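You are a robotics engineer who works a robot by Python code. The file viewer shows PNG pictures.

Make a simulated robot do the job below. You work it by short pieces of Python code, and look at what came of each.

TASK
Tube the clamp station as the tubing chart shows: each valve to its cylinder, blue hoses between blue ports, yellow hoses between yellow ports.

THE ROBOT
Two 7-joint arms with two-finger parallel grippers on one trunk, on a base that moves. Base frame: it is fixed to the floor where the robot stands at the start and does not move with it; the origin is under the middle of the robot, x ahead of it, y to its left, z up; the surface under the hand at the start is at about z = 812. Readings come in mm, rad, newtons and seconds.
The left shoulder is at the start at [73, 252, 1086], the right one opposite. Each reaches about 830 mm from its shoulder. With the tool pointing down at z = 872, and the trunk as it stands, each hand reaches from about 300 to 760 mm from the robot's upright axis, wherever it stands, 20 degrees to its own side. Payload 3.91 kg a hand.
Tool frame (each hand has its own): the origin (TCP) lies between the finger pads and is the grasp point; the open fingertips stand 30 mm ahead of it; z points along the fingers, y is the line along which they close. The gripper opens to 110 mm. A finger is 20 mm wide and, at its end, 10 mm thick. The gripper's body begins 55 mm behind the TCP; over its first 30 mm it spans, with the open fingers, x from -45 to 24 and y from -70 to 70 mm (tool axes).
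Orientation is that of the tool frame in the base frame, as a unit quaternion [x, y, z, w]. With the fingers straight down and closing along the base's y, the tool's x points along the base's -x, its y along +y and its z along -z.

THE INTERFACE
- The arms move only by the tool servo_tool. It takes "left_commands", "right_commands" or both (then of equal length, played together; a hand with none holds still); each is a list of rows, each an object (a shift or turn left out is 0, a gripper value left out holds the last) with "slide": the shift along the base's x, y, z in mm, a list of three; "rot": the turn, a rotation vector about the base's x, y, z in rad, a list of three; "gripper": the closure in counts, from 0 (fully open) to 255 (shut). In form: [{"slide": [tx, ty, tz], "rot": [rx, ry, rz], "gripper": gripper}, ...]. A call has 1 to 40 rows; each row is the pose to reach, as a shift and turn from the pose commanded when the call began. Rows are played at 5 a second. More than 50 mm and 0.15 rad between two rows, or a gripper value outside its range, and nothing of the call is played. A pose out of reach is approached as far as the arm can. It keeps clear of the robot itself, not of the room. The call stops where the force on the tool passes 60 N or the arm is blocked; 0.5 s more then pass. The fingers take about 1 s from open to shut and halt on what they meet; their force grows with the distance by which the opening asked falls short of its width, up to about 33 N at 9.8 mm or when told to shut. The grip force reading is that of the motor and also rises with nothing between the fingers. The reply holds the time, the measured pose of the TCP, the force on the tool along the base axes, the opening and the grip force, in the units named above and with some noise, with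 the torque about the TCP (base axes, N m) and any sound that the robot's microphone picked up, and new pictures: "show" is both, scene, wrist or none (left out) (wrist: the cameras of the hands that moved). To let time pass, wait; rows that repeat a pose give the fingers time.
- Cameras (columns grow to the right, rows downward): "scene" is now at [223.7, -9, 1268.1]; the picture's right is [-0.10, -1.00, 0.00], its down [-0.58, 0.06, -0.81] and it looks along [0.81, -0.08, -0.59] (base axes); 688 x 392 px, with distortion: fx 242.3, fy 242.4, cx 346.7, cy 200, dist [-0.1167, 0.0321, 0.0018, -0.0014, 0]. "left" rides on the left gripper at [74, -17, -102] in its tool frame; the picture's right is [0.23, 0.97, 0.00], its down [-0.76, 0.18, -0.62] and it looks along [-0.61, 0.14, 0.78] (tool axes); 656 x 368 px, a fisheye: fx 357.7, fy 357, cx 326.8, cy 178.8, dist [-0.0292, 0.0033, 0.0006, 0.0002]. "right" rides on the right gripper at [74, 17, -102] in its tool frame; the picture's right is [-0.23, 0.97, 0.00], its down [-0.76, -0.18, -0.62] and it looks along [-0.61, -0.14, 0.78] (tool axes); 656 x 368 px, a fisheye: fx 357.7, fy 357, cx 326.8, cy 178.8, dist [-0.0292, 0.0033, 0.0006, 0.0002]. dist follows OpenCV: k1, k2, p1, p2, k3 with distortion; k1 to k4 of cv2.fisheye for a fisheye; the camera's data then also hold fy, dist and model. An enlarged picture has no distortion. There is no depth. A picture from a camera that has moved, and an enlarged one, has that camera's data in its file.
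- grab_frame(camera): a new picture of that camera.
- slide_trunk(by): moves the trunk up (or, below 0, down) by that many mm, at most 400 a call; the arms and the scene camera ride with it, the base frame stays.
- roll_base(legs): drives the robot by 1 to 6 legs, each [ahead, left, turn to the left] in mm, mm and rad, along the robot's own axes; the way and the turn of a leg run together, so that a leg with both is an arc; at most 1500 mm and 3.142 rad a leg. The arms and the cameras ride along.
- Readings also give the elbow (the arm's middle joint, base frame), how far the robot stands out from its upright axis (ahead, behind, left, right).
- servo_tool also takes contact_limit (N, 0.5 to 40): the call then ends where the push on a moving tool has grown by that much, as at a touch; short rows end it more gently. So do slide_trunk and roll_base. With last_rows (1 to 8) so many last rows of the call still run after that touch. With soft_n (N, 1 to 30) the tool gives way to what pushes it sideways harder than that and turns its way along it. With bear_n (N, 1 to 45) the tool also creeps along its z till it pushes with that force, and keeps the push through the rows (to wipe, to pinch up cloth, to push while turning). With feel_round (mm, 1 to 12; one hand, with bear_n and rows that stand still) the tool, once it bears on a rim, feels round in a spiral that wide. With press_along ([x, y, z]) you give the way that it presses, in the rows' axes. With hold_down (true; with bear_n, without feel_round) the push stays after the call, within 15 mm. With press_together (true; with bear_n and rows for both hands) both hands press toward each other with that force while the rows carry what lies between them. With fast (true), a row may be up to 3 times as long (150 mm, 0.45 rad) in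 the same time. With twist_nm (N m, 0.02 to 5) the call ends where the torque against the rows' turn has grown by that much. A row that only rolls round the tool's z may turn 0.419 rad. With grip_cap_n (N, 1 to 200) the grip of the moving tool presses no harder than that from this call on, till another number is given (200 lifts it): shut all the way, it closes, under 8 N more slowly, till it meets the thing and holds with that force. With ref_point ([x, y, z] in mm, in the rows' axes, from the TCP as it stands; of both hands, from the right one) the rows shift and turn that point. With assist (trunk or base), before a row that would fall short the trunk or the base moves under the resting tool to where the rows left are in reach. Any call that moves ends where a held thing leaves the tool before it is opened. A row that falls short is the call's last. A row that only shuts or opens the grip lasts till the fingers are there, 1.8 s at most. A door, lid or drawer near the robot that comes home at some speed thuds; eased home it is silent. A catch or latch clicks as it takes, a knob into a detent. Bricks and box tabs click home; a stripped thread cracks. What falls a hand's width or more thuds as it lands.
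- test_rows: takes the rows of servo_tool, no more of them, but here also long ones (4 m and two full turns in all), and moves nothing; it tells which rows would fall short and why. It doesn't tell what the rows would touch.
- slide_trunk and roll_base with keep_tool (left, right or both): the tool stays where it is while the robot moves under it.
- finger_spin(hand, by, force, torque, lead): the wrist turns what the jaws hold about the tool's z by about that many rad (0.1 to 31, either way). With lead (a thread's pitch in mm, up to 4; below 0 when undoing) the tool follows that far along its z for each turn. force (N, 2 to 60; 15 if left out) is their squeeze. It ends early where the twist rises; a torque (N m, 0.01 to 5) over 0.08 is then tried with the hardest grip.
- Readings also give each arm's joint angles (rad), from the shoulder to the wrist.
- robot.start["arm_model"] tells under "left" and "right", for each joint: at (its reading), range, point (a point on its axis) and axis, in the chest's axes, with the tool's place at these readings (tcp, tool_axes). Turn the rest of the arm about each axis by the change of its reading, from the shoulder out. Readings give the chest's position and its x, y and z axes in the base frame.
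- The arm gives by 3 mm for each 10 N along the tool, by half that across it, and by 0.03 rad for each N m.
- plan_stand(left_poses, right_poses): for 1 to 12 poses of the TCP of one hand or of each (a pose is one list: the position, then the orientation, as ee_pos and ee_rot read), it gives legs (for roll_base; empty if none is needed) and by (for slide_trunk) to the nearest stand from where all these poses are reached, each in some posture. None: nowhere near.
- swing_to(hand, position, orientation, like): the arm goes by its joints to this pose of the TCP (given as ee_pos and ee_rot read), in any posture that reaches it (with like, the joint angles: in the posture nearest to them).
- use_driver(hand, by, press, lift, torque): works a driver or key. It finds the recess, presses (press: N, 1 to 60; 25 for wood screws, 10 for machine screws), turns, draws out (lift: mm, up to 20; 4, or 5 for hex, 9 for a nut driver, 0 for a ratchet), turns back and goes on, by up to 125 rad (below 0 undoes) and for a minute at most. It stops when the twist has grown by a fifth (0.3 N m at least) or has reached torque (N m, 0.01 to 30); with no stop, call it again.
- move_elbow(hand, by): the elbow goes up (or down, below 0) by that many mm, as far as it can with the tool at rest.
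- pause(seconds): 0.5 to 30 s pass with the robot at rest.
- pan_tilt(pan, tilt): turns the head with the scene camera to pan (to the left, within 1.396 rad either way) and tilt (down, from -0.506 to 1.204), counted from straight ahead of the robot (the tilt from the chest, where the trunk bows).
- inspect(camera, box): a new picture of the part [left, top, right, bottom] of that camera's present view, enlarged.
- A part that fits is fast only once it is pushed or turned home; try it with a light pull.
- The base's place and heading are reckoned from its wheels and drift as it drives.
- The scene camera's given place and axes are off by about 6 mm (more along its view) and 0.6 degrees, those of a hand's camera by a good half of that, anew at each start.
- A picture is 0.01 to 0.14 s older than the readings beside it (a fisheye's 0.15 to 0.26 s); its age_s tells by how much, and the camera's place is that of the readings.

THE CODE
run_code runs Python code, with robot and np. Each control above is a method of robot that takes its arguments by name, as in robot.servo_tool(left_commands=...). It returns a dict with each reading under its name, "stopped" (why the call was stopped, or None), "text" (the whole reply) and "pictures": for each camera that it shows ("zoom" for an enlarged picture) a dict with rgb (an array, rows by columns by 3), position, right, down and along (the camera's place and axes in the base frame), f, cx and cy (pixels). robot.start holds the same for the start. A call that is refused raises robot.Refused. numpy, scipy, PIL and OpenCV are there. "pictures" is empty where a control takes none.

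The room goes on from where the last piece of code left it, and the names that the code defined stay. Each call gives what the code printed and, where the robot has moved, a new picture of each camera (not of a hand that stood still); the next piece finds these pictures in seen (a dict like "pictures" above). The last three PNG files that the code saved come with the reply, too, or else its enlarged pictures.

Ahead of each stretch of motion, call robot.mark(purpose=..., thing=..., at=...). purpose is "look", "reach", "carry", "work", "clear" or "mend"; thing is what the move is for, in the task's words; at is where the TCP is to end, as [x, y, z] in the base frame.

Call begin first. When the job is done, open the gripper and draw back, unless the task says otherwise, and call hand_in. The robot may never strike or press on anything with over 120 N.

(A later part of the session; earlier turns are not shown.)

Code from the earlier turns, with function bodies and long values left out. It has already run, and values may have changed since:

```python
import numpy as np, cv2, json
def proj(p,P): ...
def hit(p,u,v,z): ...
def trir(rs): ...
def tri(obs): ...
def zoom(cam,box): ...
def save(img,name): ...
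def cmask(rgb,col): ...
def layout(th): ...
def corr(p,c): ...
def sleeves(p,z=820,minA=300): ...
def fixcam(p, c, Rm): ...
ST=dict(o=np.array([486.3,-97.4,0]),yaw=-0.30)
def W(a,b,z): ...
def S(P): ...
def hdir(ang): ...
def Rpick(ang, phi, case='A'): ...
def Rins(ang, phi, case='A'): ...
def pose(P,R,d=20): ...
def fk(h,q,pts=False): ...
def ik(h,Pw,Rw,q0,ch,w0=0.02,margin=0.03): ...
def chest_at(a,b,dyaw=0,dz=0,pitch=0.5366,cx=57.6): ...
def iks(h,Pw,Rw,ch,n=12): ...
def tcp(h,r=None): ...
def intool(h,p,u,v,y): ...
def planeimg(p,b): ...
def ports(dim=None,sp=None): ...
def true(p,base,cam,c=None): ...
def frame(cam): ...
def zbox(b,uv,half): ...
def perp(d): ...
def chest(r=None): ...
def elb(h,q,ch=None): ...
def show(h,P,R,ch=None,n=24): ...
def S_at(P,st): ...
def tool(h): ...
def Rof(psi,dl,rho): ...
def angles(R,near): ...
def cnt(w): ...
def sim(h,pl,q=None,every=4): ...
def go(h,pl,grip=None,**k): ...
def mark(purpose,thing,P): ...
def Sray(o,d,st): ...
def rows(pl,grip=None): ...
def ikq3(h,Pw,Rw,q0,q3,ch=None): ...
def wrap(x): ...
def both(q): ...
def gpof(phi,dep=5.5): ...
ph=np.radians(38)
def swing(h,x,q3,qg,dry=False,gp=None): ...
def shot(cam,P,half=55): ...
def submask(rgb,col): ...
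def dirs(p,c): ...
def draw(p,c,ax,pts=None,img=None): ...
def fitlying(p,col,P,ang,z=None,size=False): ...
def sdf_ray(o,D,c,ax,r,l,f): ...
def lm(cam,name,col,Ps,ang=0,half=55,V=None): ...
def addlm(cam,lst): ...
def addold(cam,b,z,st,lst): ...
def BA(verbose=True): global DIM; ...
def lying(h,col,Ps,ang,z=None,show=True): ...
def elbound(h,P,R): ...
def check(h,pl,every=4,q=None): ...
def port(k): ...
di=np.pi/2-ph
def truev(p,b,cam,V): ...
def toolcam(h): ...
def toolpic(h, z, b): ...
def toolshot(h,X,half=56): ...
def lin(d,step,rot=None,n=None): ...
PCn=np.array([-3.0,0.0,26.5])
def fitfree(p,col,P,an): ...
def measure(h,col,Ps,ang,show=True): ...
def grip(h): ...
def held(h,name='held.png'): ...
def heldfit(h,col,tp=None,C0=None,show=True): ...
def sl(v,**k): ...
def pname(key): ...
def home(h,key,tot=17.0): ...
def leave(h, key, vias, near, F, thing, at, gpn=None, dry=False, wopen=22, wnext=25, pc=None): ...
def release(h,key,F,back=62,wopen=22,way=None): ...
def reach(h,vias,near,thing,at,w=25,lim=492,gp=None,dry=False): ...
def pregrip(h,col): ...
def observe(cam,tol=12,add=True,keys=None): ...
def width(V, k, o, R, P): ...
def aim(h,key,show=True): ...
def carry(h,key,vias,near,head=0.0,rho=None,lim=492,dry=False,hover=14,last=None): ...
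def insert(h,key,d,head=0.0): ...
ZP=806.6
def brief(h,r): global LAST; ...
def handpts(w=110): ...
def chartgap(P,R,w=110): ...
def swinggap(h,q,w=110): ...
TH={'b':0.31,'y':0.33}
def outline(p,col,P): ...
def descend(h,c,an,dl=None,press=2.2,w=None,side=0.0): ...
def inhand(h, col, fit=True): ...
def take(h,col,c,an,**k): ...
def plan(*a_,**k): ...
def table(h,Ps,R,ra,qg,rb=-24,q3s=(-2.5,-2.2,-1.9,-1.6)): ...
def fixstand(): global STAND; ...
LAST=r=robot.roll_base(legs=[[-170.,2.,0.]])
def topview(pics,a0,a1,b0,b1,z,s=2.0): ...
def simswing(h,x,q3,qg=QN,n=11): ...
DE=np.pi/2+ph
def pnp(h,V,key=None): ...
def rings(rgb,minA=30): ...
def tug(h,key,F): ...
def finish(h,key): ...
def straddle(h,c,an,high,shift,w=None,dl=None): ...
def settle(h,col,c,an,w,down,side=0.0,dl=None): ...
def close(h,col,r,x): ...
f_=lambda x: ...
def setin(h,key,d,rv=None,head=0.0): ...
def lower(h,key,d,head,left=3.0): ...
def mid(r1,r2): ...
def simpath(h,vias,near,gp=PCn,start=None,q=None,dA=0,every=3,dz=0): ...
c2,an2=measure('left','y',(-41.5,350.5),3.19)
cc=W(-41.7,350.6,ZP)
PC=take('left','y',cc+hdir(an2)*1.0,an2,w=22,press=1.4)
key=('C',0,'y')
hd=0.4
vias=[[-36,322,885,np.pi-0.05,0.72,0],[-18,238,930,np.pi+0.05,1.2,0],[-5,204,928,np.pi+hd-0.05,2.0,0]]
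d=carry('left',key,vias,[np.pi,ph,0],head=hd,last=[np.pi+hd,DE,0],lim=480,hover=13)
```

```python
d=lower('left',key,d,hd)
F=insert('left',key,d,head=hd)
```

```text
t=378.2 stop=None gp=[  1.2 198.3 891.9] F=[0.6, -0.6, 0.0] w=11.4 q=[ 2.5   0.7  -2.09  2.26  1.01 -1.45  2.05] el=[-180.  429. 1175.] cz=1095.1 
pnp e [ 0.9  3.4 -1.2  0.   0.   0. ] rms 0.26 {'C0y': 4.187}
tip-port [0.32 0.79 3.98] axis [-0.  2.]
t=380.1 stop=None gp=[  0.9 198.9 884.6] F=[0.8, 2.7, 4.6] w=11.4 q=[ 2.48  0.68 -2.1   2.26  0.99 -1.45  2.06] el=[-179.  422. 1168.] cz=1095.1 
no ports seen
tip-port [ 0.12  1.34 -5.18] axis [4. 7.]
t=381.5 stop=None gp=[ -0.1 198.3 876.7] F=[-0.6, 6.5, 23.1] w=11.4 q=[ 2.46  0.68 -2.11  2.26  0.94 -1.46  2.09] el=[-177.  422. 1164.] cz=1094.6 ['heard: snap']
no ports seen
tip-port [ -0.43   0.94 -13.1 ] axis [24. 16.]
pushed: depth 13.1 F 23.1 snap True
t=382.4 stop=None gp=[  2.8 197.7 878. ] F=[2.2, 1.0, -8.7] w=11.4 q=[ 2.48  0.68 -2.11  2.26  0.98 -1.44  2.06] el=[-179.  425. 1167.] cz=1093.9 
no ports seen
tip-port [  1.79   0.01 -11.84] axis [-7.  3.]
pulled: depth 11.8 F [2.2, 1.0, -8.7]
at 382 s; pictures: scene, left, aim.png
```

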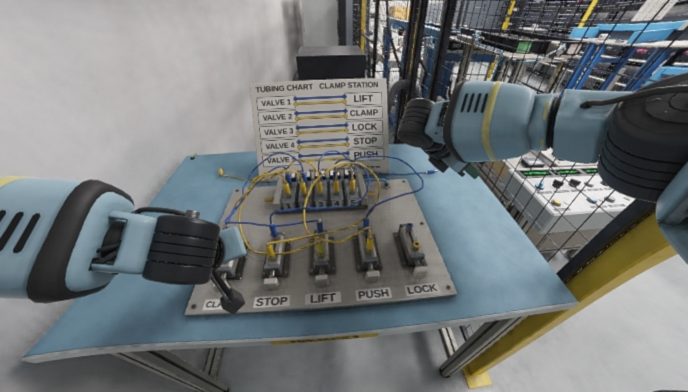

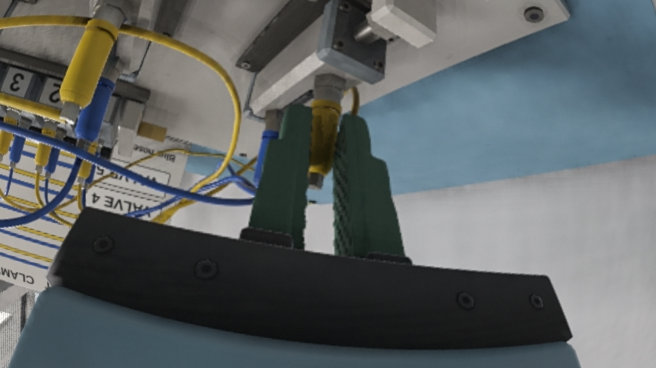

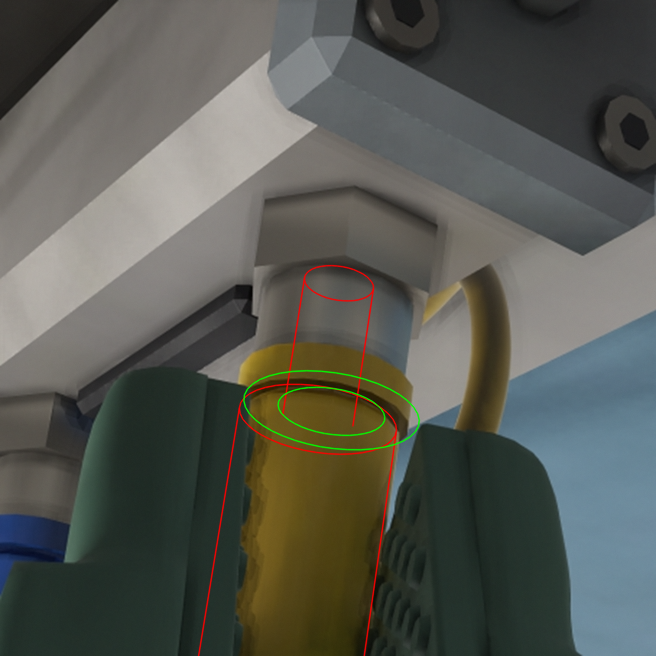

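```python
r=release('left',key,F,back=48)
bS=frame('scene'); zs=shot('scene',W(398,343,ZP),24)
cL,anL,sz,e2,_=fitlying(zs,'y',W(398,343,ZP),ST['yaw'],size=True); print('L3 far',S(cL),wrap(anL-ST['yaw']),sz,e2); save(draw(zs,cL,hdir(anL)),'z.png')
for s in (1,-1):
    print('rho',s); pl,q=simpath('left',[[-5,190,975,0.35,di,s*2.75],[110,240,1000,0.2,0.82,s*1.4],[240,320,930,0.05,ph,0]],[0.4,di,s*np.pi],every=4)
    print(len(pl[1]),max(elbound('left',*x) for x in pl[1]),robot.test_rows(left_commands=rows(pl))['text'])
```

```text
t=384.3 stop=None gp=[-25.4 185.7 914. ] F=[-0.4, 0.6, 0.3] w=22.5 q=[ 2.52  0.68 -2.05  2.34  1.07 -1.52  2.1 ] el=[-183.  421. 1190.] cz=1098.9 
L3 far [403.22 345.22 806.6 ] 0.33093709434853436 [ 6.24 24.66  5.53] 0.1322598492360183
rho 1
0 [-24. 186. 920.] [ 2.53  0.68 -2.03  2.34  1.08 -1.51  2.11] 0.0 el [-185.  421. 1191.] wr [-149.  133. 1088.] chart 354
4 [  5. 193. 980.] [ 2.59  0.76 -1.9   2.24  1.2  -1.51  2.35] 0.0 el [-205.  440. 1202.] wr [-123.  147. 1149.] chart 356
8 [ 51. 212. 995.] [ 2.53  0.81 -1.84  2.11  1.14 -1.45  2.7 ] 0.0 el [-209.  453. 1185.] wr [ -83.  172. 1160.] chart 322
12 [ 102.  236. 1000.] [ 2.24  0.85 -1.52  1.96  0.99 -1.48  2.97] 0.0 el [-202.  463. 1122.] wr [ -40.  203. 1159.] chart 280
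16 [152. 263. 991.] [ 1.59  0.63 -0.66  1.8   0.57 -1.68  2.97] 0.0 el [-185.  413.  971.] wr [   1.  238. 1144.] chart 240
20 [203. 295. 960.] [ 1.37  0.27 -0.15  1.62  0.2  -1.57  2.97] 0.0 el [-182.  318.  895.] wr [  42.  279. 1104.] chart 187
24 [240. 320. 930.] [ 1.37  0.03  0.2   1.45  0.01 -1.39  2.97] 0.0 el [-173.  249.  888.] wr [  72.  312. 1066.] chart 157
25 [240. 320. 930.] [ 1.37  0.03  0.2   1.45  0.01 -1.39  2.97] 0.0 el [-173.  249.  888.] wr [  72.  312. 1066.] chart 157
26 475.61871481888863 every row is in reach
rho -1
0 [-24. 186. 919.] [ 2.54  0.68 -2.04  2.34  1.08 -1.51  2.06] 0.0 el [-185.  421. 1193.] wr [-150.  133. 1087.] chart 354
4 [ -1. 191. 978.] [ 2.69  0.73 -2.02  2.26  1.23 -1.44  1.41] 0.0 el [-212.  434. 1226.] wr [-129.  147. 1146.] chart 364
8 [ 38. 206. 992.] [ 2.74  0.75 -2.08  2.15  1.22 -1.32  0.76] 0.0 el [-222.  441. 1232.] wr [ -96.  169. 1158.] chart 336
12 [ 82. 226. 999.] [ 2.76  0.76 -2.16  2.03  1.19 -1.19  0.12] 0.0 el [-227.  444. 1233.] wr [ -58.  196. 1161.] chart 298
16 [127. 249. 998.] [ 2.77  0.75 -2.24  1.89  1.17 -1.03 -0.5 ] 0.0 el [-225.  443. 1233.] wr [ -21.  225. 1155.] chart 260
20 [172. 275. 981.] [ 2.73  0.72 -2.34  1.74  1.13 -0.83 -1.06] 0.0 el [-215.  437. 1227.] wr [  17.  257. 1131.] chart 218
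24 [219. 305. 948.] [ 2.66  0.67 -2.46  1.56  1.06 -0.58 -1.55] 0.0 el [-197.  423. 1214.] wr [  54.  294. 1089.] chart 174
28 [240. 320. 930.] [ 2.62  0.63 -2.53  1.45  1.02 -0.45 -1.74] 0.0 el [-185.  414. 1204.] wr [  72.  312. 1066.] chart 157
29 477.7935545889552 every row is in reach
at 384 s; pictures: scene, left, z.png
```

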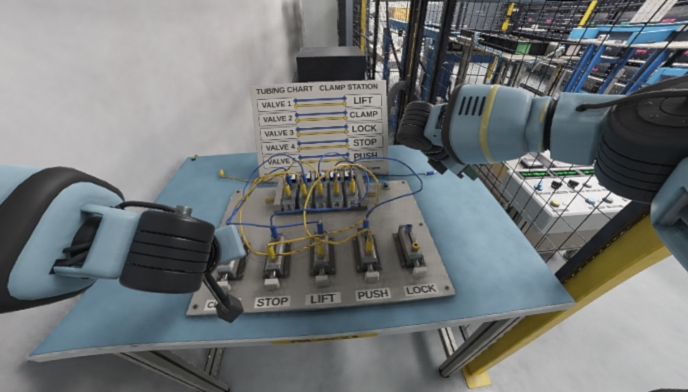

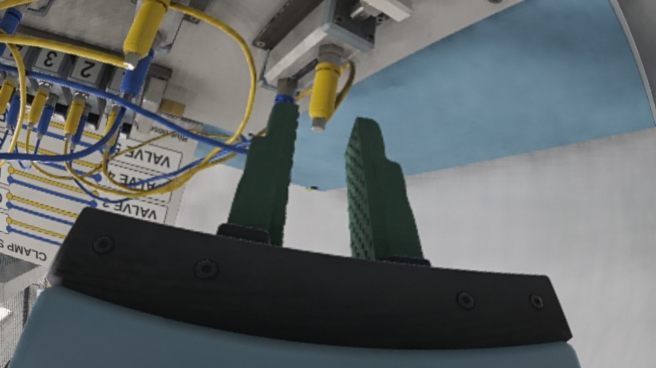

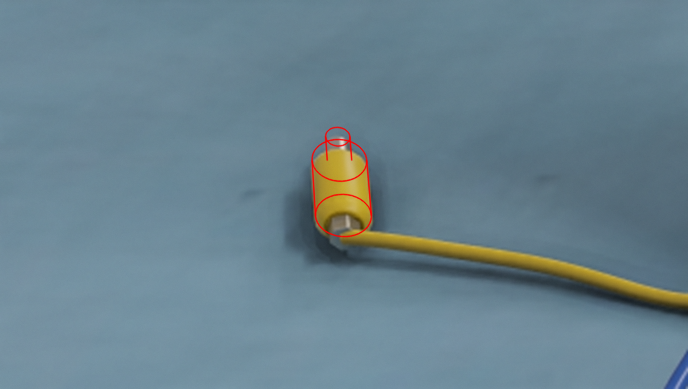

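```python
vias=[[-5,190,975,0.38,di,-2.75],[105,245,1000,0.34,0.82,-1.4],[222,335,930,0.3,ph,0]]
pl,q=simpath('left',vias,[0.4,di,-np.pi],every=6)
r=reach('left',vias,[0.4,di,-np.pi],"yellow hose's loose plug (valve 3)",W(403,345,ZP+20),w=26,lim=482)
print(LAST['robot x, y, heading'],LAST['stands out'])
```

```text
0 [-24. 186. 919.] [ 2.54  0.68 -2.04  2.34  1.08 -1.51  2.06] 0.0 el [-185.  420. 1193.] wr [-149.  132. 1087.] chart 354
6 [ 19. 199. 987.] [ 2.72  0.72 -2.05  2.19  1.24 -1.41  1.1 ] 0.0 el [-214.  432. 1232.] wr [-109.  152. 1154.] chart 353
12 [ 85. 233. 999.] [ 2.76  0.72 -2.17  2.    1.2  -1.25  0.15] 0.0 el [-220.  434. 1238.] wr [ -52.  187. 1160.] chart 296
18 [149. 275. 988.] [ 2.75  0.69 -2.31  1.8   1.13 -1.04 -0.71] 0.0 el [-213.  427. 1236.] wr [   2.  228. 1140.] chart 238
24 [213. 327. 939.] [ 2.66  0.61 -2.5   1.57  0.98 -0.74 -1.4 ] 0.0 el [-188.  409. 1217.] wr [  54.  278. 1077.] chart 183
27 [222. 335. 930.] [ 2.64  0.6  -2.53  1.53  0.95 -0.7  -1.47] 0.0 el [-183.  405. 1213.] wr [  61.  285. 1066.] chart 177
rows 28 bound 470 every row is in reach
t=390.0 stop=None gp=[222.6 334.9 931.6] F=[0.0, 0.7, -0.6] w=26.3 q=[ 2.45  0.76 -2.14  1.54  0.88 -0.9  -1.7 ] el=[-189.  443. 1157.] cz=1093.4 
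[-9.5, 34.9, -0.291] [750.0, 307.0, 543.0, 434.0]
at 390 s; pictures: scene, left
```

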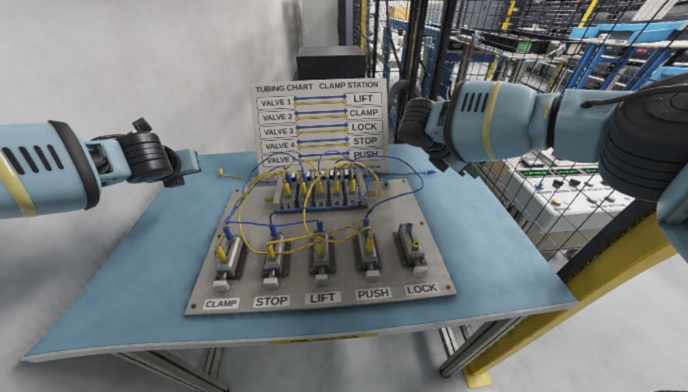

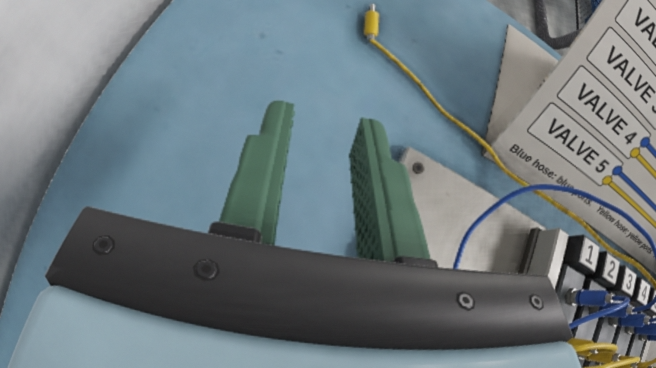

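```python
TH['b']=0.31
for h,col,P,a_ in (('left','y',(403,345),0.33),('right','b',(334,-363),-1.42)):
    try:
        p=shot(h,W(*P,ZP),32); c_,an_,sz,e2,_=fitlying(p,col,W(*P,ZP),ST['yaw']+a_,size=True); print(h,S(c_),round(wrap(an_-ST['yaw']),3),sz,e2); save(draw(p,c_,hdir(an_)),h+'p.png')
    except Exception as e: print(h,e)
x,y,th=LAST['robot x, y, heading']
mark('reach',"far plugs of valve 3's hoses",tcp('right')[0]+hdir(th)*160)
r=robot.roll_base(legs=[[160,0,0]]); LAST=r; print(r['stopped'],r['robot x, y, heading'],r['t'])
fixstand()
for h in ('left','right'):
    P,R=tool(h); print(h,S(P+R@PCn).round(1),S(r[h+'_elbow']).round(),r[h+'_force'])
```

```text
left [401.57 343.8  806.6 ] 0.331 [ 6.38 25.23  1.8 ] 0.04969356364186571
right [ 333.8  -365.67  806.6 ] -1.394 [ 6.31 26.81  1.75] 0.04938534213541956
None [146.1, -10.3, -0.29] 391.8
ports seen 2 shift [ 2.81 -0.41  1.68] rms 0.01 robot at [-353.55  -16.67    0.  ] heading 0.003
left [380.7 334.2 931.2] [ -30.  440. 1154.] [0.4, -0.2, 0.0]
right [ 298.7 -366.4  941.8] [  29. -370. 1164.] [-0.7, 0.0, -0.7]
at 392 s; pictures: scene, right, left, leftp.png, rightp.png
```

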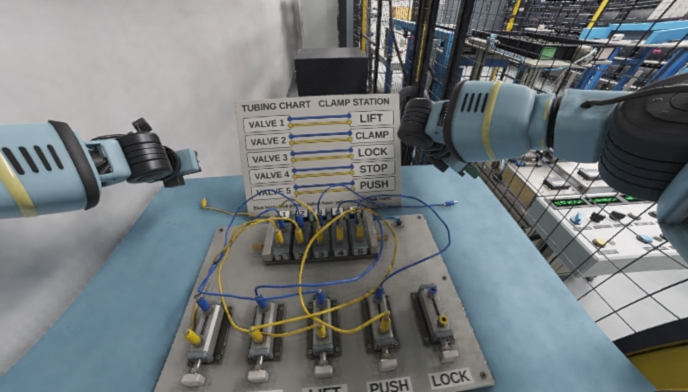

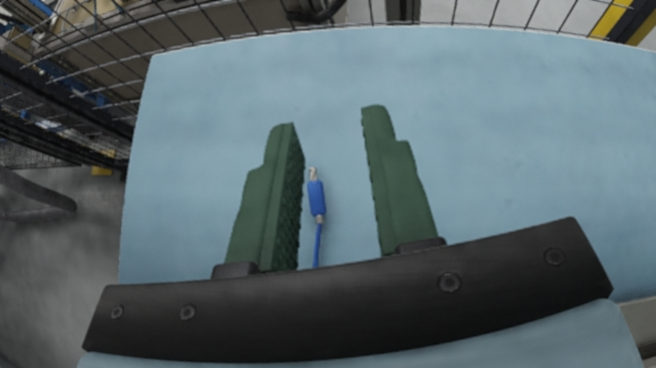

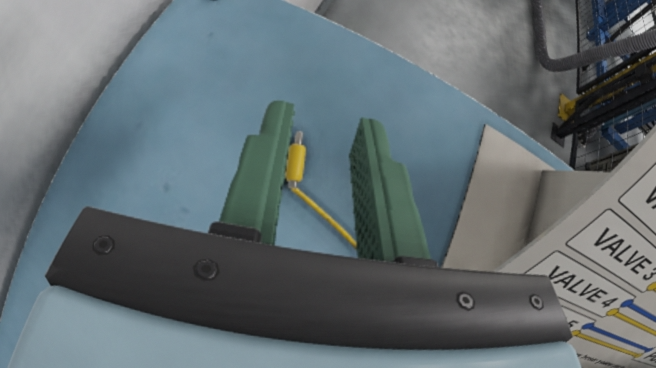

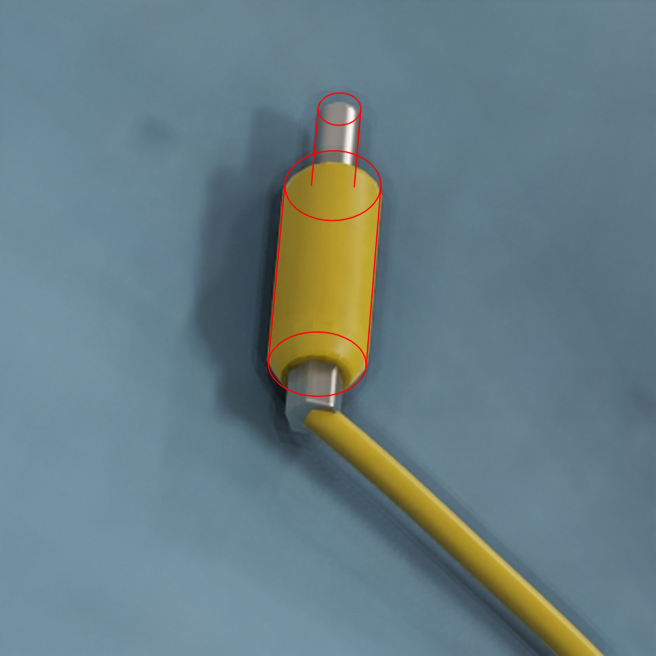

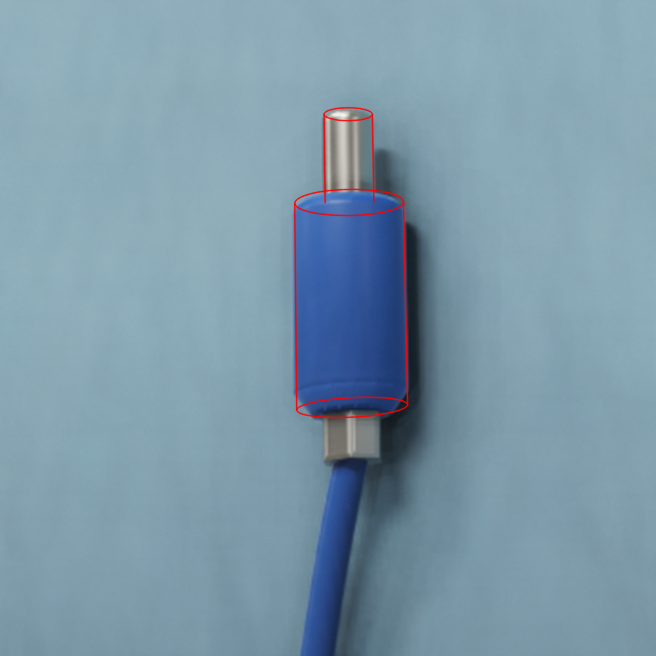

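```python
p=shot('right',W(334,-365.7,ZP),40); c_,an_,sz,e2,_=fitlying(p,'b',W(334,-365.7,ZP),ST['yaw']-1.39,size=True); m=S(c_); a_=wrap(an_-ST['yaw']); print(m,a_,sz)
vias=[[m[0],m[1],ZP+27,2*np.pi+a_,ph,0]]
pl,q=simpath('right',vias,[4.9,ph,0])
r=reach('right',vias,[4.9,ph,0],"blue hose's loose plug (valve 3)",W(m[0],m[1],ZP+20),w=24,lim=570)
c,an=measure('right','b',m[:2],a_)
b_=frame('scene'); z_=zoom('scene',[350,120,530,270]); save(z_['rgb'],'z1.png')
```

```text
[ 333.8  -364.77  806.6 ] -1.3941436100580364 [ 6.24 27.07  1.46]
0 [ 301. -366.  936.] [ 2.41  0.38 -2.17  1.24  1.26 -1.74 -0.98] 0.0 el [  30. -370. 1162.] wr [ 271. -200. 1072.] chart 69
3 [ 326. -365.  858.] [ 2.24  0.28 -2.19  1.03  1.21 -1.62 -0.98] 0.0 el [  47. -341. 1107.] wr [ 296. -199.  993.] chart 19
6 [ 334. -365.  834.] [ 2.18  0.24 -2.2   0.93  1.2  -1.58 -0.99] 0.0 el [  50. -328. 1087.] wr [ 304. -199.  969.] chart 17
rows 7 bound 402 every row is in reach
t=393.4 stop=None gp=[ 336.2 -364.2  833. ] F=[-0.2, -0.6, -0.1] w=23.5 q=[ 2.16  0.24 -2.19  0.91  1.19 -1.58 -1.  ] el=[  48. -326. 1088.] cz=1095.4 
plug [ 334.63 -363.74  807.45] ang -1.393 err 0.038 | on table [ 334.76 -363.99  806.6 ] [ 6.3  26.77  1.36]
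at 393 s; pictures: scene, right, plug.png, z1.png
```

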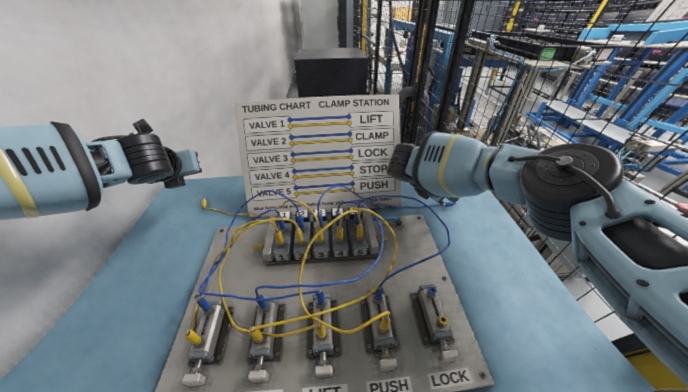

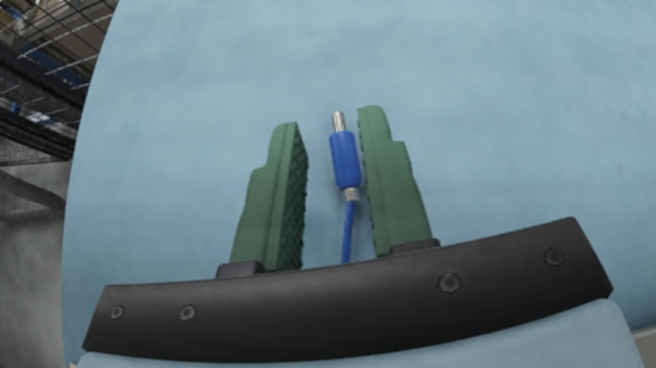

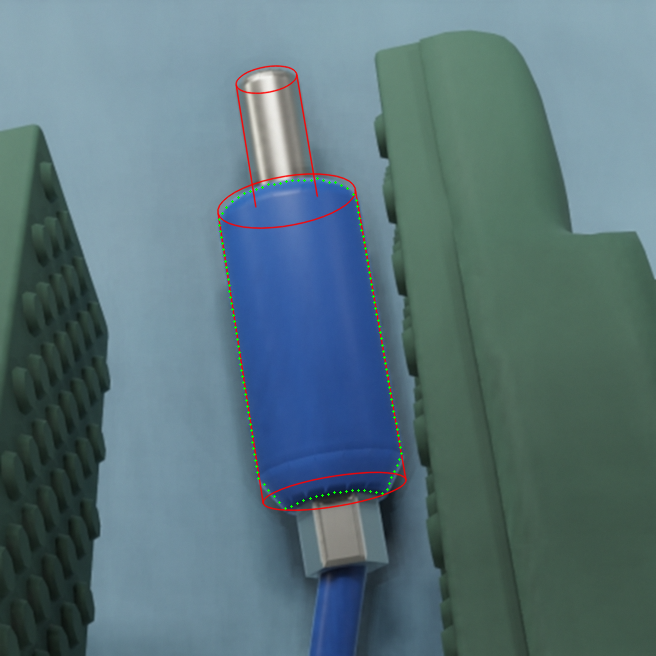

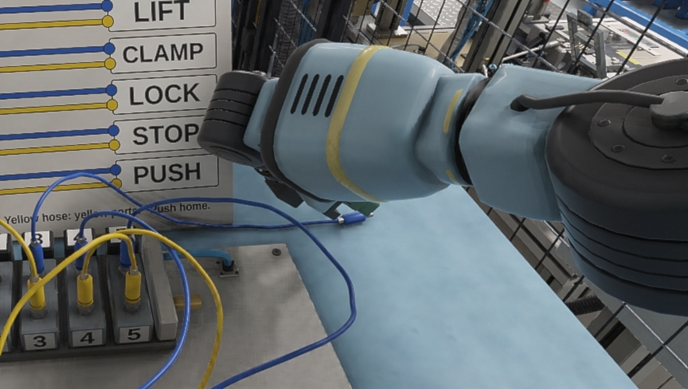

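```python
PC=take('right','b',c+hdir(an)*1.0,an,w=22.5,press=1.6); PCR=PC.copy()
print(PC)
```

```text
descend [ -1.42  -0.56 -27.74] rot [0. 0. 0.]
t=394.9 stop=None gp=[ 332.3 -365.1  806.9] F=[-0.9, -0.8, 4.3] w=22.2 q=[ 2.11  0.23 -2.16  0.88  1.15 -1.57 -1.  ] el=[  51. -321. 1064.] cz=1093.3 
in hand: along,side,yaw,r,l [-1.02 -0.21 -0.    6.31 26.77] err 0.037
t=395.9 stop=None gp=[ 332.2 -364.7  807.4] F=[-1.0, 0.4, 2.2] w=11.3 q=[ 2.11  0.23 -2.16  0.88  1.15 -1.57 -1.  ] el=[  51. -321. 1064.] cz=1093.2 
[-3.63  0.3  25.69]
at 396 s; pictures: scene, right, held.png
```

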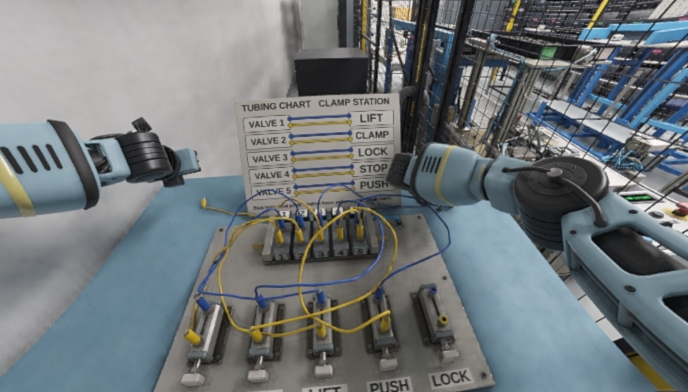

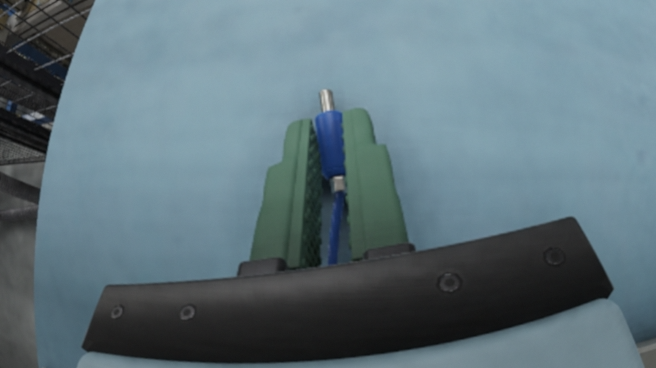

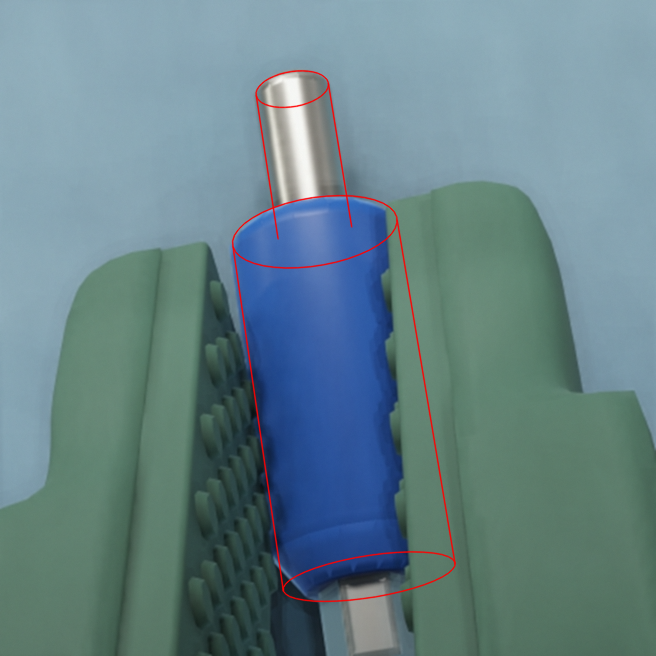

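```python
p=shot('left',W(401.6,343.8,ZP),40); c_,an_,sz,e2,_=fitlying(p,'y',W(401.6,343.8,ZP),ST['yaw']+0.33,size=True); m=S(c_); a_=wrap(an_-ST['yaw']); print(m,a_,sz)
vias=[[m[0],m[1],ZP+27,a_,ph,0]]
pl,q=simpath('left',vias,[0.3,ph,0])
r=reach('left',vias,[0.3,ph,0],"yellow hose's loose plug (valve 3)",W(m[0],m[1],ZP+20),w=24,lim=480)
c,an=measure('left','y',m[:2],a_)
```

```text
[400.73 343.46 806.6 ] 0.3309037629809448 [ 6.36 27.33  1.81]
0 [383. 335. 924.] [ 2.44  0.76 -2.15  1.53  0.86 -0.89 -1.68] 0.0 el [ -28.  442. 1150.] wr [ 222.  286. 1060.] chart 76
3 [399. 343. 841.] [ 2.26  0.69 -2.16  1.38  0.72 -0.81 -1.55] 0.0 el [  -6.  423. 1106.] wr [240. 288. 977.] chart 40
5 [401. 343. 834.] [ 2.24  0.68 -2.16  1.36  0.71 -0.8  -1.53] 0.0 el [  -4.  421. 1101.] wr [241. 289. 969.] chart 39
rows 6 bound 467 every row is in reach
t=397.9 stop=None gp=[396.8 343.  834.2] F=[0.4, -0.4, 0.1] w=24.3 q=[ 2.26  0.69 -2.17  1.39  0.73 -0.81 -1.53] el=[  -6.  424. 1102.] cz=1089.7 
plug [397.15 343.56 810.55] ang 0.339 err 0.042 | on table [398.61 343.68 806.6 ] [ 6.44 27.08  1.65]
at 398 s; pictures: scene, left, plug.png
```

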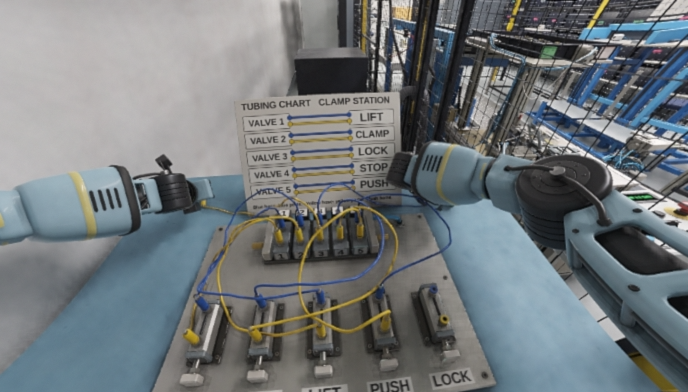

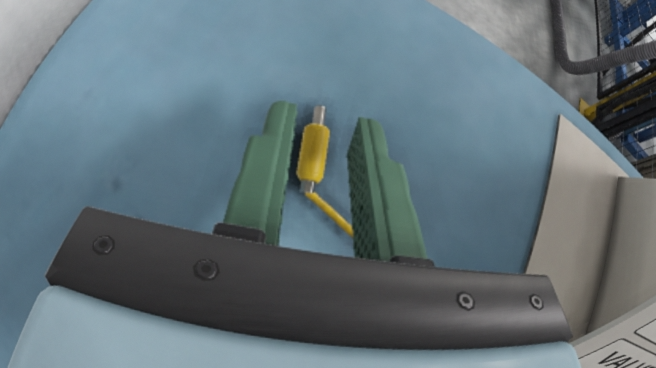

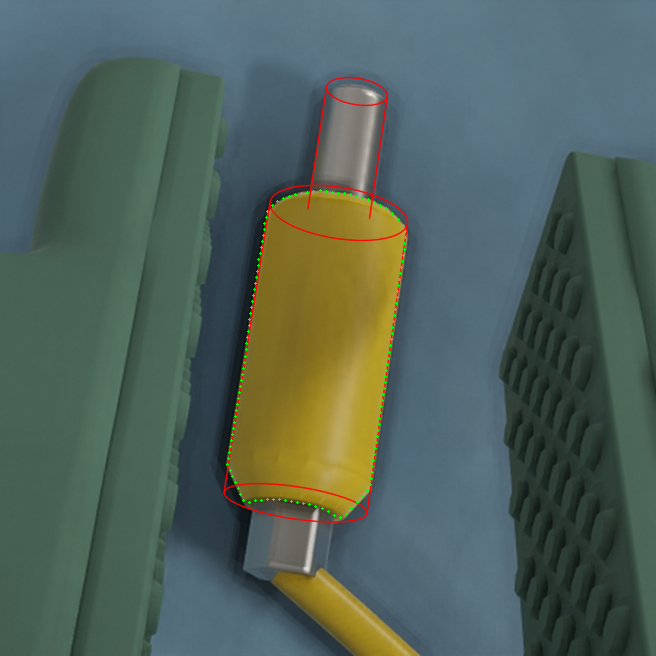

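```python
print('right force',LAST['right_force'])
cc=W(398.2,343.65,807.5)
PC=take('left','y',cc+hdir(an)*1.0,an,w=22.5,press=1.2); PCL=PC.copy()
print(PC,'right force',LAST['right_force'])
```

```text
right force [0.8, 0.5, 2.5]
descend [  2.31   0.94 -28.53] rot [-0.   -0.    0.01]
t=399.4 stop=None gp=[401.  342.2 807.3] F=[-0.3, 0.9, 6.3] w=22.4 q=[ 2.2   0.66 -2.16  1.33  0.66 -0.79 -1.48] el=[   2.  416. 1084.] cz=1089.8 
in hand: along,side,yaw,r,l [-1.16 -0.5   0.    6.32 26.68] err 0.08
t=400.1 stop=None gp=[401.  342.2 806.5] F=[-0.4, 0.0, 3.4] w=11.7 q=[ 2.2   0.66 -2.16  1.34  0.66 -0.79 -1.47] el=[   2.  416. 1084.] cz=1089.7 
[-3.71 -0.45 25.59] right force [1.0, 1.4, 2.3]
at 400 s; pictures: scene, left, held.png
```

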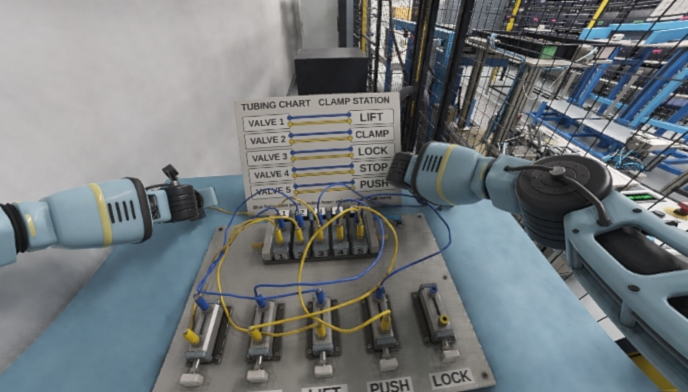

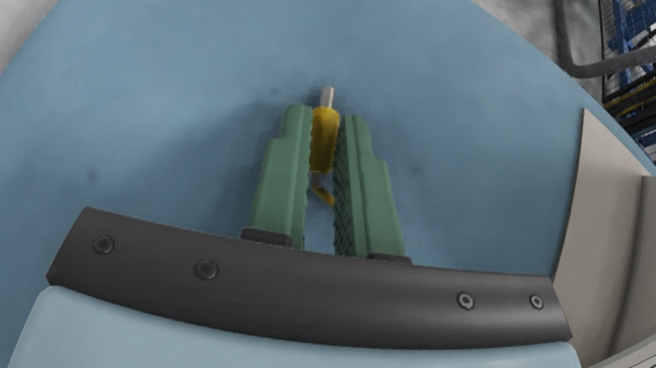

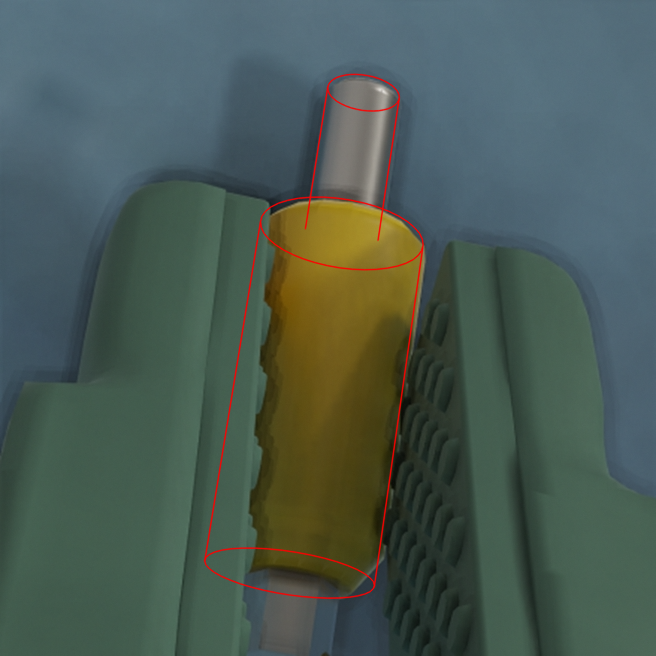

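```python
def gpof(h,pc): P,R=tool(h); return S(P+R@pc)
gL=gpof('left',PCL); gR=gpof('right',PCR); aL=angles(tool('left')[1],[0.33,ph,0]); aR=angles(tool('right')[1],[4.89,ph,0]); print(gL,aL,gR,aR)
vL=[list(gL+[0,0,20])+list(aL),[380,322,920,0.3,ph+0.02,-0.05],[352,268,1090,0.2,0.78,-0.5],[345,230,1190,0.1,0.85,-1.0]]
vR=[list(gR+[0,0,20])+list(aR),[318,-358,905,4.84,0.85,0],[295,-335,990,4.55,1.35,0]]
plL,qL=simpath('left',vL,[0.33,ph,0],gp=PCL); n=len(plL[1])
for v in np.arange(45,5,-0.5):
    plR=plan('right',vR,[4.89,ph,0],gp=PCR,v=v,w=0.135*v/45)
    if len(plR[1])>=n: break
print(n,len(plR[1]),v); _,qR=simpath('right',vR,[4.89,ph,0],gp=PCR)
print(robot.test_rows(left_commands=rows(plL),right_commands=rows(plR))['text'], max(elbound('left',*x) for x in plL[1]))
back=-hdir(ST['yaw'])*160
print('right on'); simpath('right',[[80,-245,965,3.85,1.95,0],[54,-198,906,np.pi+0.3,DE,0]],[4.55,1.35,0],gp=PCR,start=(plR[1][-1][0]+back,plR[1][-1][1]),q=qR,dA=-160)
print('left on'); simpath('left',[[95,10,1170,-0.25,di,-2.2],[15,-170,1040,-0.5,di,-3.0],[0,-198,906,-0.55,di,-np.pi]],[0.1,0.85,-1.0],gp=PCL,start=(plL[1][-1][0]+back,plL[1][-1][1]),q=qL,dA=-160);
```

```text
[399.73 342.26 806.49] [ 0.34  0.65 -0.  ] [ 331.55 -363.82  807.43] [ 4.89  0.66 -0.  ]
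0 [400. 342. 815.] [ 2.21  0.66 -2.16  1.35  0.67 -0.8  -1.48] 0.0 el [  -1.  418. 1089.] wr [241. 286. 949.] chart 34
3 [380. 322. 919.] [ 2.43  0.74 -2.12  1.53  0.88 -0.92 -1.63] 0.0 el [ -23.  437. 1146.] wr [ 223.  273. 1058.] chart 69
6 [ 359.  286. 1038.] [ 2.61  0.73 -1.99  1.56  1.19 -1.1  -1.65] 0.0 el [ -40.  435. 1195.] wr [ 207.  250. 1187.] chart 90
9 [ 347.  248. 1146.] [ 2.72  0.63 -1.85  1.38  1.44 -1.27 -1.49] 0.0 el [ -39.  406. 1235.] wr [ 203.  228. 1305.] chart 136
12 [ 345.  230. 1190.] [ 2.75  0.56 -1.79  1.24  1.54 -1.34 -1.37] 0.0 el [ -35.  384. 1251.] wr [ 205.  219. 1354.] chart 167
13 [ 345.  230. 1190.] [ 2.75  0.56 -1.79  1.24  1.54 -1.34 -1.37] 0.0 el [ -35.  384. 1251.] wr [ 205.  219. 1354.] chart 167
14 14 31.5
0 [ 332. -364.  815.] [ 2.14  0.25 -2.16  0.92  1.15 -1.59 -0.99] 0.0 el [  50. -329. 1071.] wr [ 303. -198.  951.] chart 17
3 [ 317. -358.  908.] [ 2.33  0.38 -2.03  1.07  1.31 -1.69 -1.06] 0.0 el [  36. -369. 1133.] wr [ 301. -221. 1074.] chart 48
6 [ 302. -344.  973.] [ 2.41  0.45 -1.87  0.99  1.54 -1.78 -1.06] 0.0 el [  23. -389. 1161.] wr [ 305. -264. 1173.] chart 93
9 [ 295. -335.  990.] [ 2.42  0.49 -1.79  0.97  1.65 -1.79 -0.97] 0.0 el [  16. -402. 1165.] wr [ 302. -292. 1201.] chart 111
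10 [ 295. -335.  990.] [ 2.42  0.49 -1.79  0.97  1.65 -1.79 -0.97] 0.0 el [  16. -402. 1165.] wr [ 302. -292. 1201.] chart 111
every row is in reach 461.68204765335713
right on
0 [ 133. -333.  990.] [ 2.42  0.5  -1.78  0.98  1.66 -1.79 -0.95] 0.0 el [-145. -405. 1165.] wr [ 141. -293. 1202.] chart 236
3 [ 114. -301.  986.] [ 2.4   0.63 -1.7   1.18  1.78 -1.69 -0.6 ] 0.0 el [-162. -442. 1157.] wr [ 111. -307. 1202.] chart 255
6 [  92. -265.  974.] [ 2.37  0.8  -1.65  1.51  1.78 -1.44 -0.16] 0.0 el [-192. -488. 1142.] wr [  56. -309. 1183.] chart 276
9 [  72. -230.  953.] [ 2.33  0.92 -1.66  1.86  1.55 -1.17  0.39] 0.0 el [-217. -517. 1126.] wr [ -13. -286. 1144.] chart 283
12 [  55. -200.  910.] [ 2.22  0.91 -1.69  2.11  1.06 -1.11  1.02] 0.0 el [-213. -516. 1099.] wr [ -71. -243. 1079.] chart 280
14 [  54. -198.  906.] [ 2.2   0.91 -1.69  2.12  1.02 -1.12  1.07] 0.0 el [-211. -515. 1096.] wr [ -76. -238. 1074.] chart 279
left on
0 [ 183.  225. 1190.] [ 2.75  0.55 -1.79  1.25  1.54 -1.34 -1.33] 0.0 el [-195.  383. 1252.] wr [  43.  215. 1354.] chart 296
3 [ 155.  155. 1187.] [ 2.76  0.5  -1.75  1.34  1.59 -1.36 -0.88] 0.0 el [-192.  367. 1260.] wr [  19.  162. 1354.] chart 319
6 [ 119.   66. 1178.] [ 2.77  0.4  -1.71  1.43  1.64 -1.34 -0.33] 0.0 el [-184.  337. 1269.] wr [ -13.   92. 1347.] chart 347
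9 [  76.  -34. 1157.] [ 2.76  0.26 -1.69  1.5   1.65 -1.28  0.24] 0.0 el [-174.  289. 1276.] wr [ -51.   10. 1325.] chart 374
12 [  32. -133. 1091.] [ 2.7   0.07 -1.71  1.56  1.57 -1.17  0.81] 0.0 el [-159.  227. 1262.] wr [ -89.  -73. 1258.] chart 381
15 [   6. -187.  981.] [ 2.56 -0.06 -1.81  1.62  1.36 -1.04  1.25] 0.0 el [-138.  182. 1216.] wr [-111. -118. 1149.] chart 353
18 [   0. -198.  906.] [ 2.44 -0.12 -1.9   1.63  1.19 -0.98  1.42] 0.0 el [-126.  164. 1176.] wr [-115. -127. 1074.] chart 323
19 [   0. -198.  906.] [ 2.44 -0.12 -1.9   1.63  1.19 -0.98  1.42] 0.0 el [-126.  164. 1176.] wr [-115. -127. 1074.] chart 323
at 400 s; pictures: scene
```

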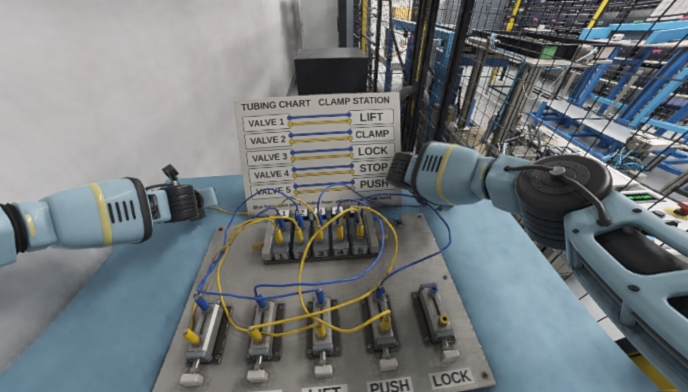

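```python
mark('carry',"valve 3's blue and yellow hoses to the LOCK cylinder",W(35,-198,925))
r=robot.servo_tool(left_commands=rows(plL),right_commands=rows(plR)); brief('left',r); brief('right',r)
b_=frame('scene'); z_=zoom('scene',[170,110,490,330]); save(z_['rgb'],'z1.png')
```

```text
t=403.3 stop=None gp=[ 346.6  231.8 1188.6] F=[1.3, 0.2, 0.1] w=11.7 q=[ 2.7   0.57 -1.68  1.23  1.48 -1.4  -1.39] el=[ -28.  387. 1236.] cz=1088.0 
t=403.3 stop=None gp=[ 295.2 -334.1  988.9] F=[0.0, -0.3, 0.4] w=11.3 q=[ 2.42  0.49 -1.78  0.96  1.65 -1.79 -0.98] el=[  19. -398. 1164.] cz=1088.0
at 403 s; pictures: scene, right, left, z1.png
```

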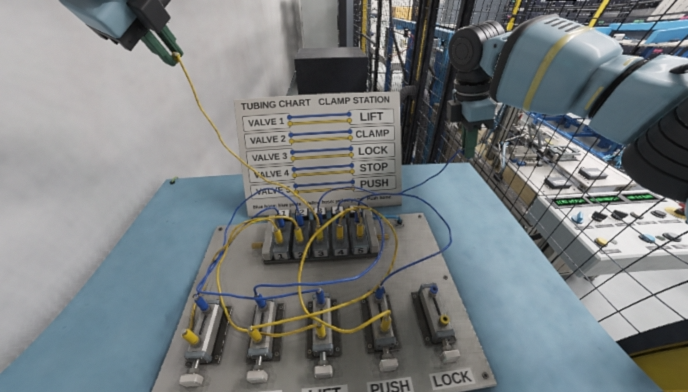

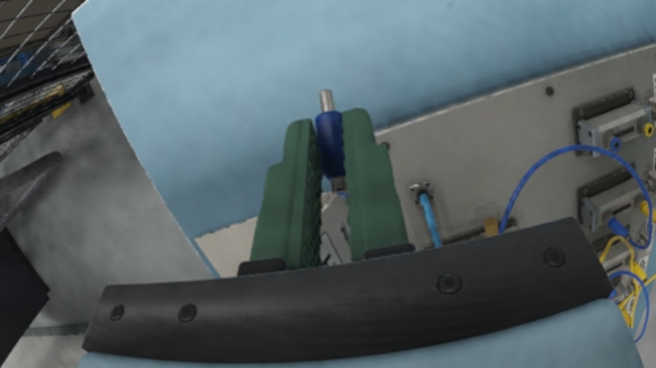

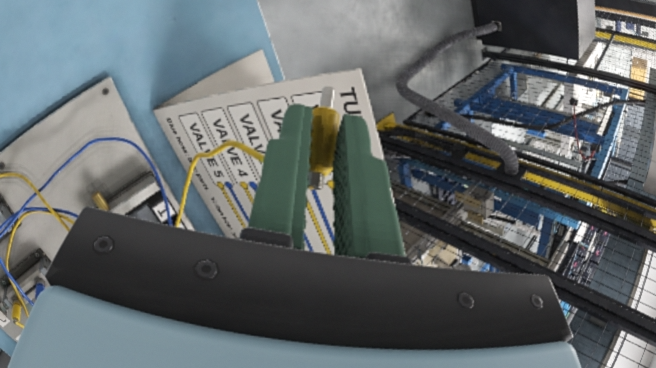

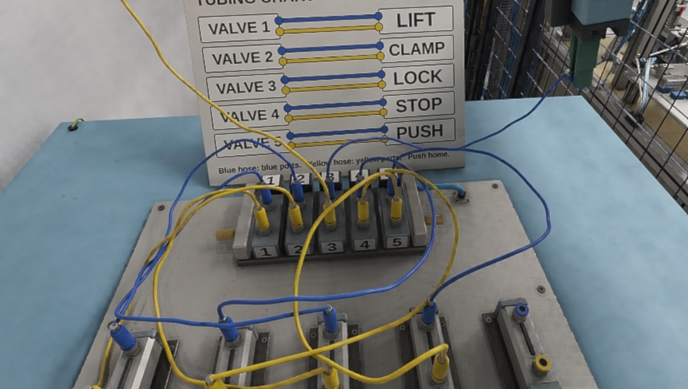

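```python
r=robot.roll_base(legs=[[-160,0,0]]); LAST=r; print(r['stopped'],r['robot x, y, heading'],r['t'])
fixstand()
for h in ('left','right'):
    P,R=tool(h); print(h,S(P+R@PCn).round(1),S(r[h+'_elbow']).round(),r[h+'_force'],r[h+'_grip_width'])
PC=PCR.copy(); PC[1]=0.25; key=('C',4,'b'); hd=-0.1
T=port(key); vias=[[95,-245,975,3.75,1.8,0],[T[0]+0.85,T[1],T[2]+25.5+13,np.pi+hd,DE,0]]
pl,q=simpath('right',vias,[4.55,1.35,0],gp=PC); print(min(elbound('right',*x) for x in pl[1]))
b_=frame('scene'); z_=zoom('scene',[300,130,500,300]); save(z_['rgb'],'z1.png')
```

```text
None [-7.1, 35.7, -0.292] 405.2
ports seen 2 shift [-1.82  0.58 -1.4 ] rms 0.03 robot at [-511.58  -17.6     0.  ] heading 0.002
left [ 186.7  234.5 1188.5] [-188.  386. 1235.] [0.5, 0.6, -0.3] 11.7
right [ 138.1 -332.8  987.3] [-142. -402. 1165.] [0.4, 0.0, 0.2] 11.3
0 [ 137. -329.  988.] [ 2.42  0.49 -1.78  0.97  1.65 -1.79 -0.95] 0.0 el [-141. -401. 1163.] wr [ 144. -288. 1200.] chart 230
3 [ 121. -293.  986.] [ 2.41  0.56 -1.72  1.11  1.76 -1.73 -0.55] 0.0 el [-150. -422. 1159.] wr [ 125. -287. 1201.] chart 243
6 [ 103. -258.  979.] [ 2.4   0.69 -1.68  1.4   1.78 -1.54 -0.05] 0.0 el [-170. -459. 1152.] wr [  79. -282. 1192.] chart 268
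9 [  85. -231.  966.] [ 2.39  0.8  -1.68  1.72  1.61 -1.33  0.51] 0.0 el [-191. -489. 1145.] wr [  17. -262. 1168.] chart 279
12 [  66. -208.  932.] [ 2.34  0.81 -1.73  2.01  1.22 -1.27  1.18] 0.0 el [-191. -493. 1130.] wr [ -47. -220. 1115.] chart 284
15 [  54. -198.  906.] [ 2.28  0.75 -1.78  2.12  0.95 -1.39  1.57] 0.0 el [-175. -476. 1115.] wr [ -81. -185. 1073.] chart 282
16 [  54. -198.  906.] [ 2.28  0.75 -1.78  2.12  0.95 -1.39  1.57] 0.0 el [-175. -476. 1115.] wr [ -81. -185. 1073.] chart 282
-504.21110881134973
at 406 s; pictures: scene, right, left, z1.png
```

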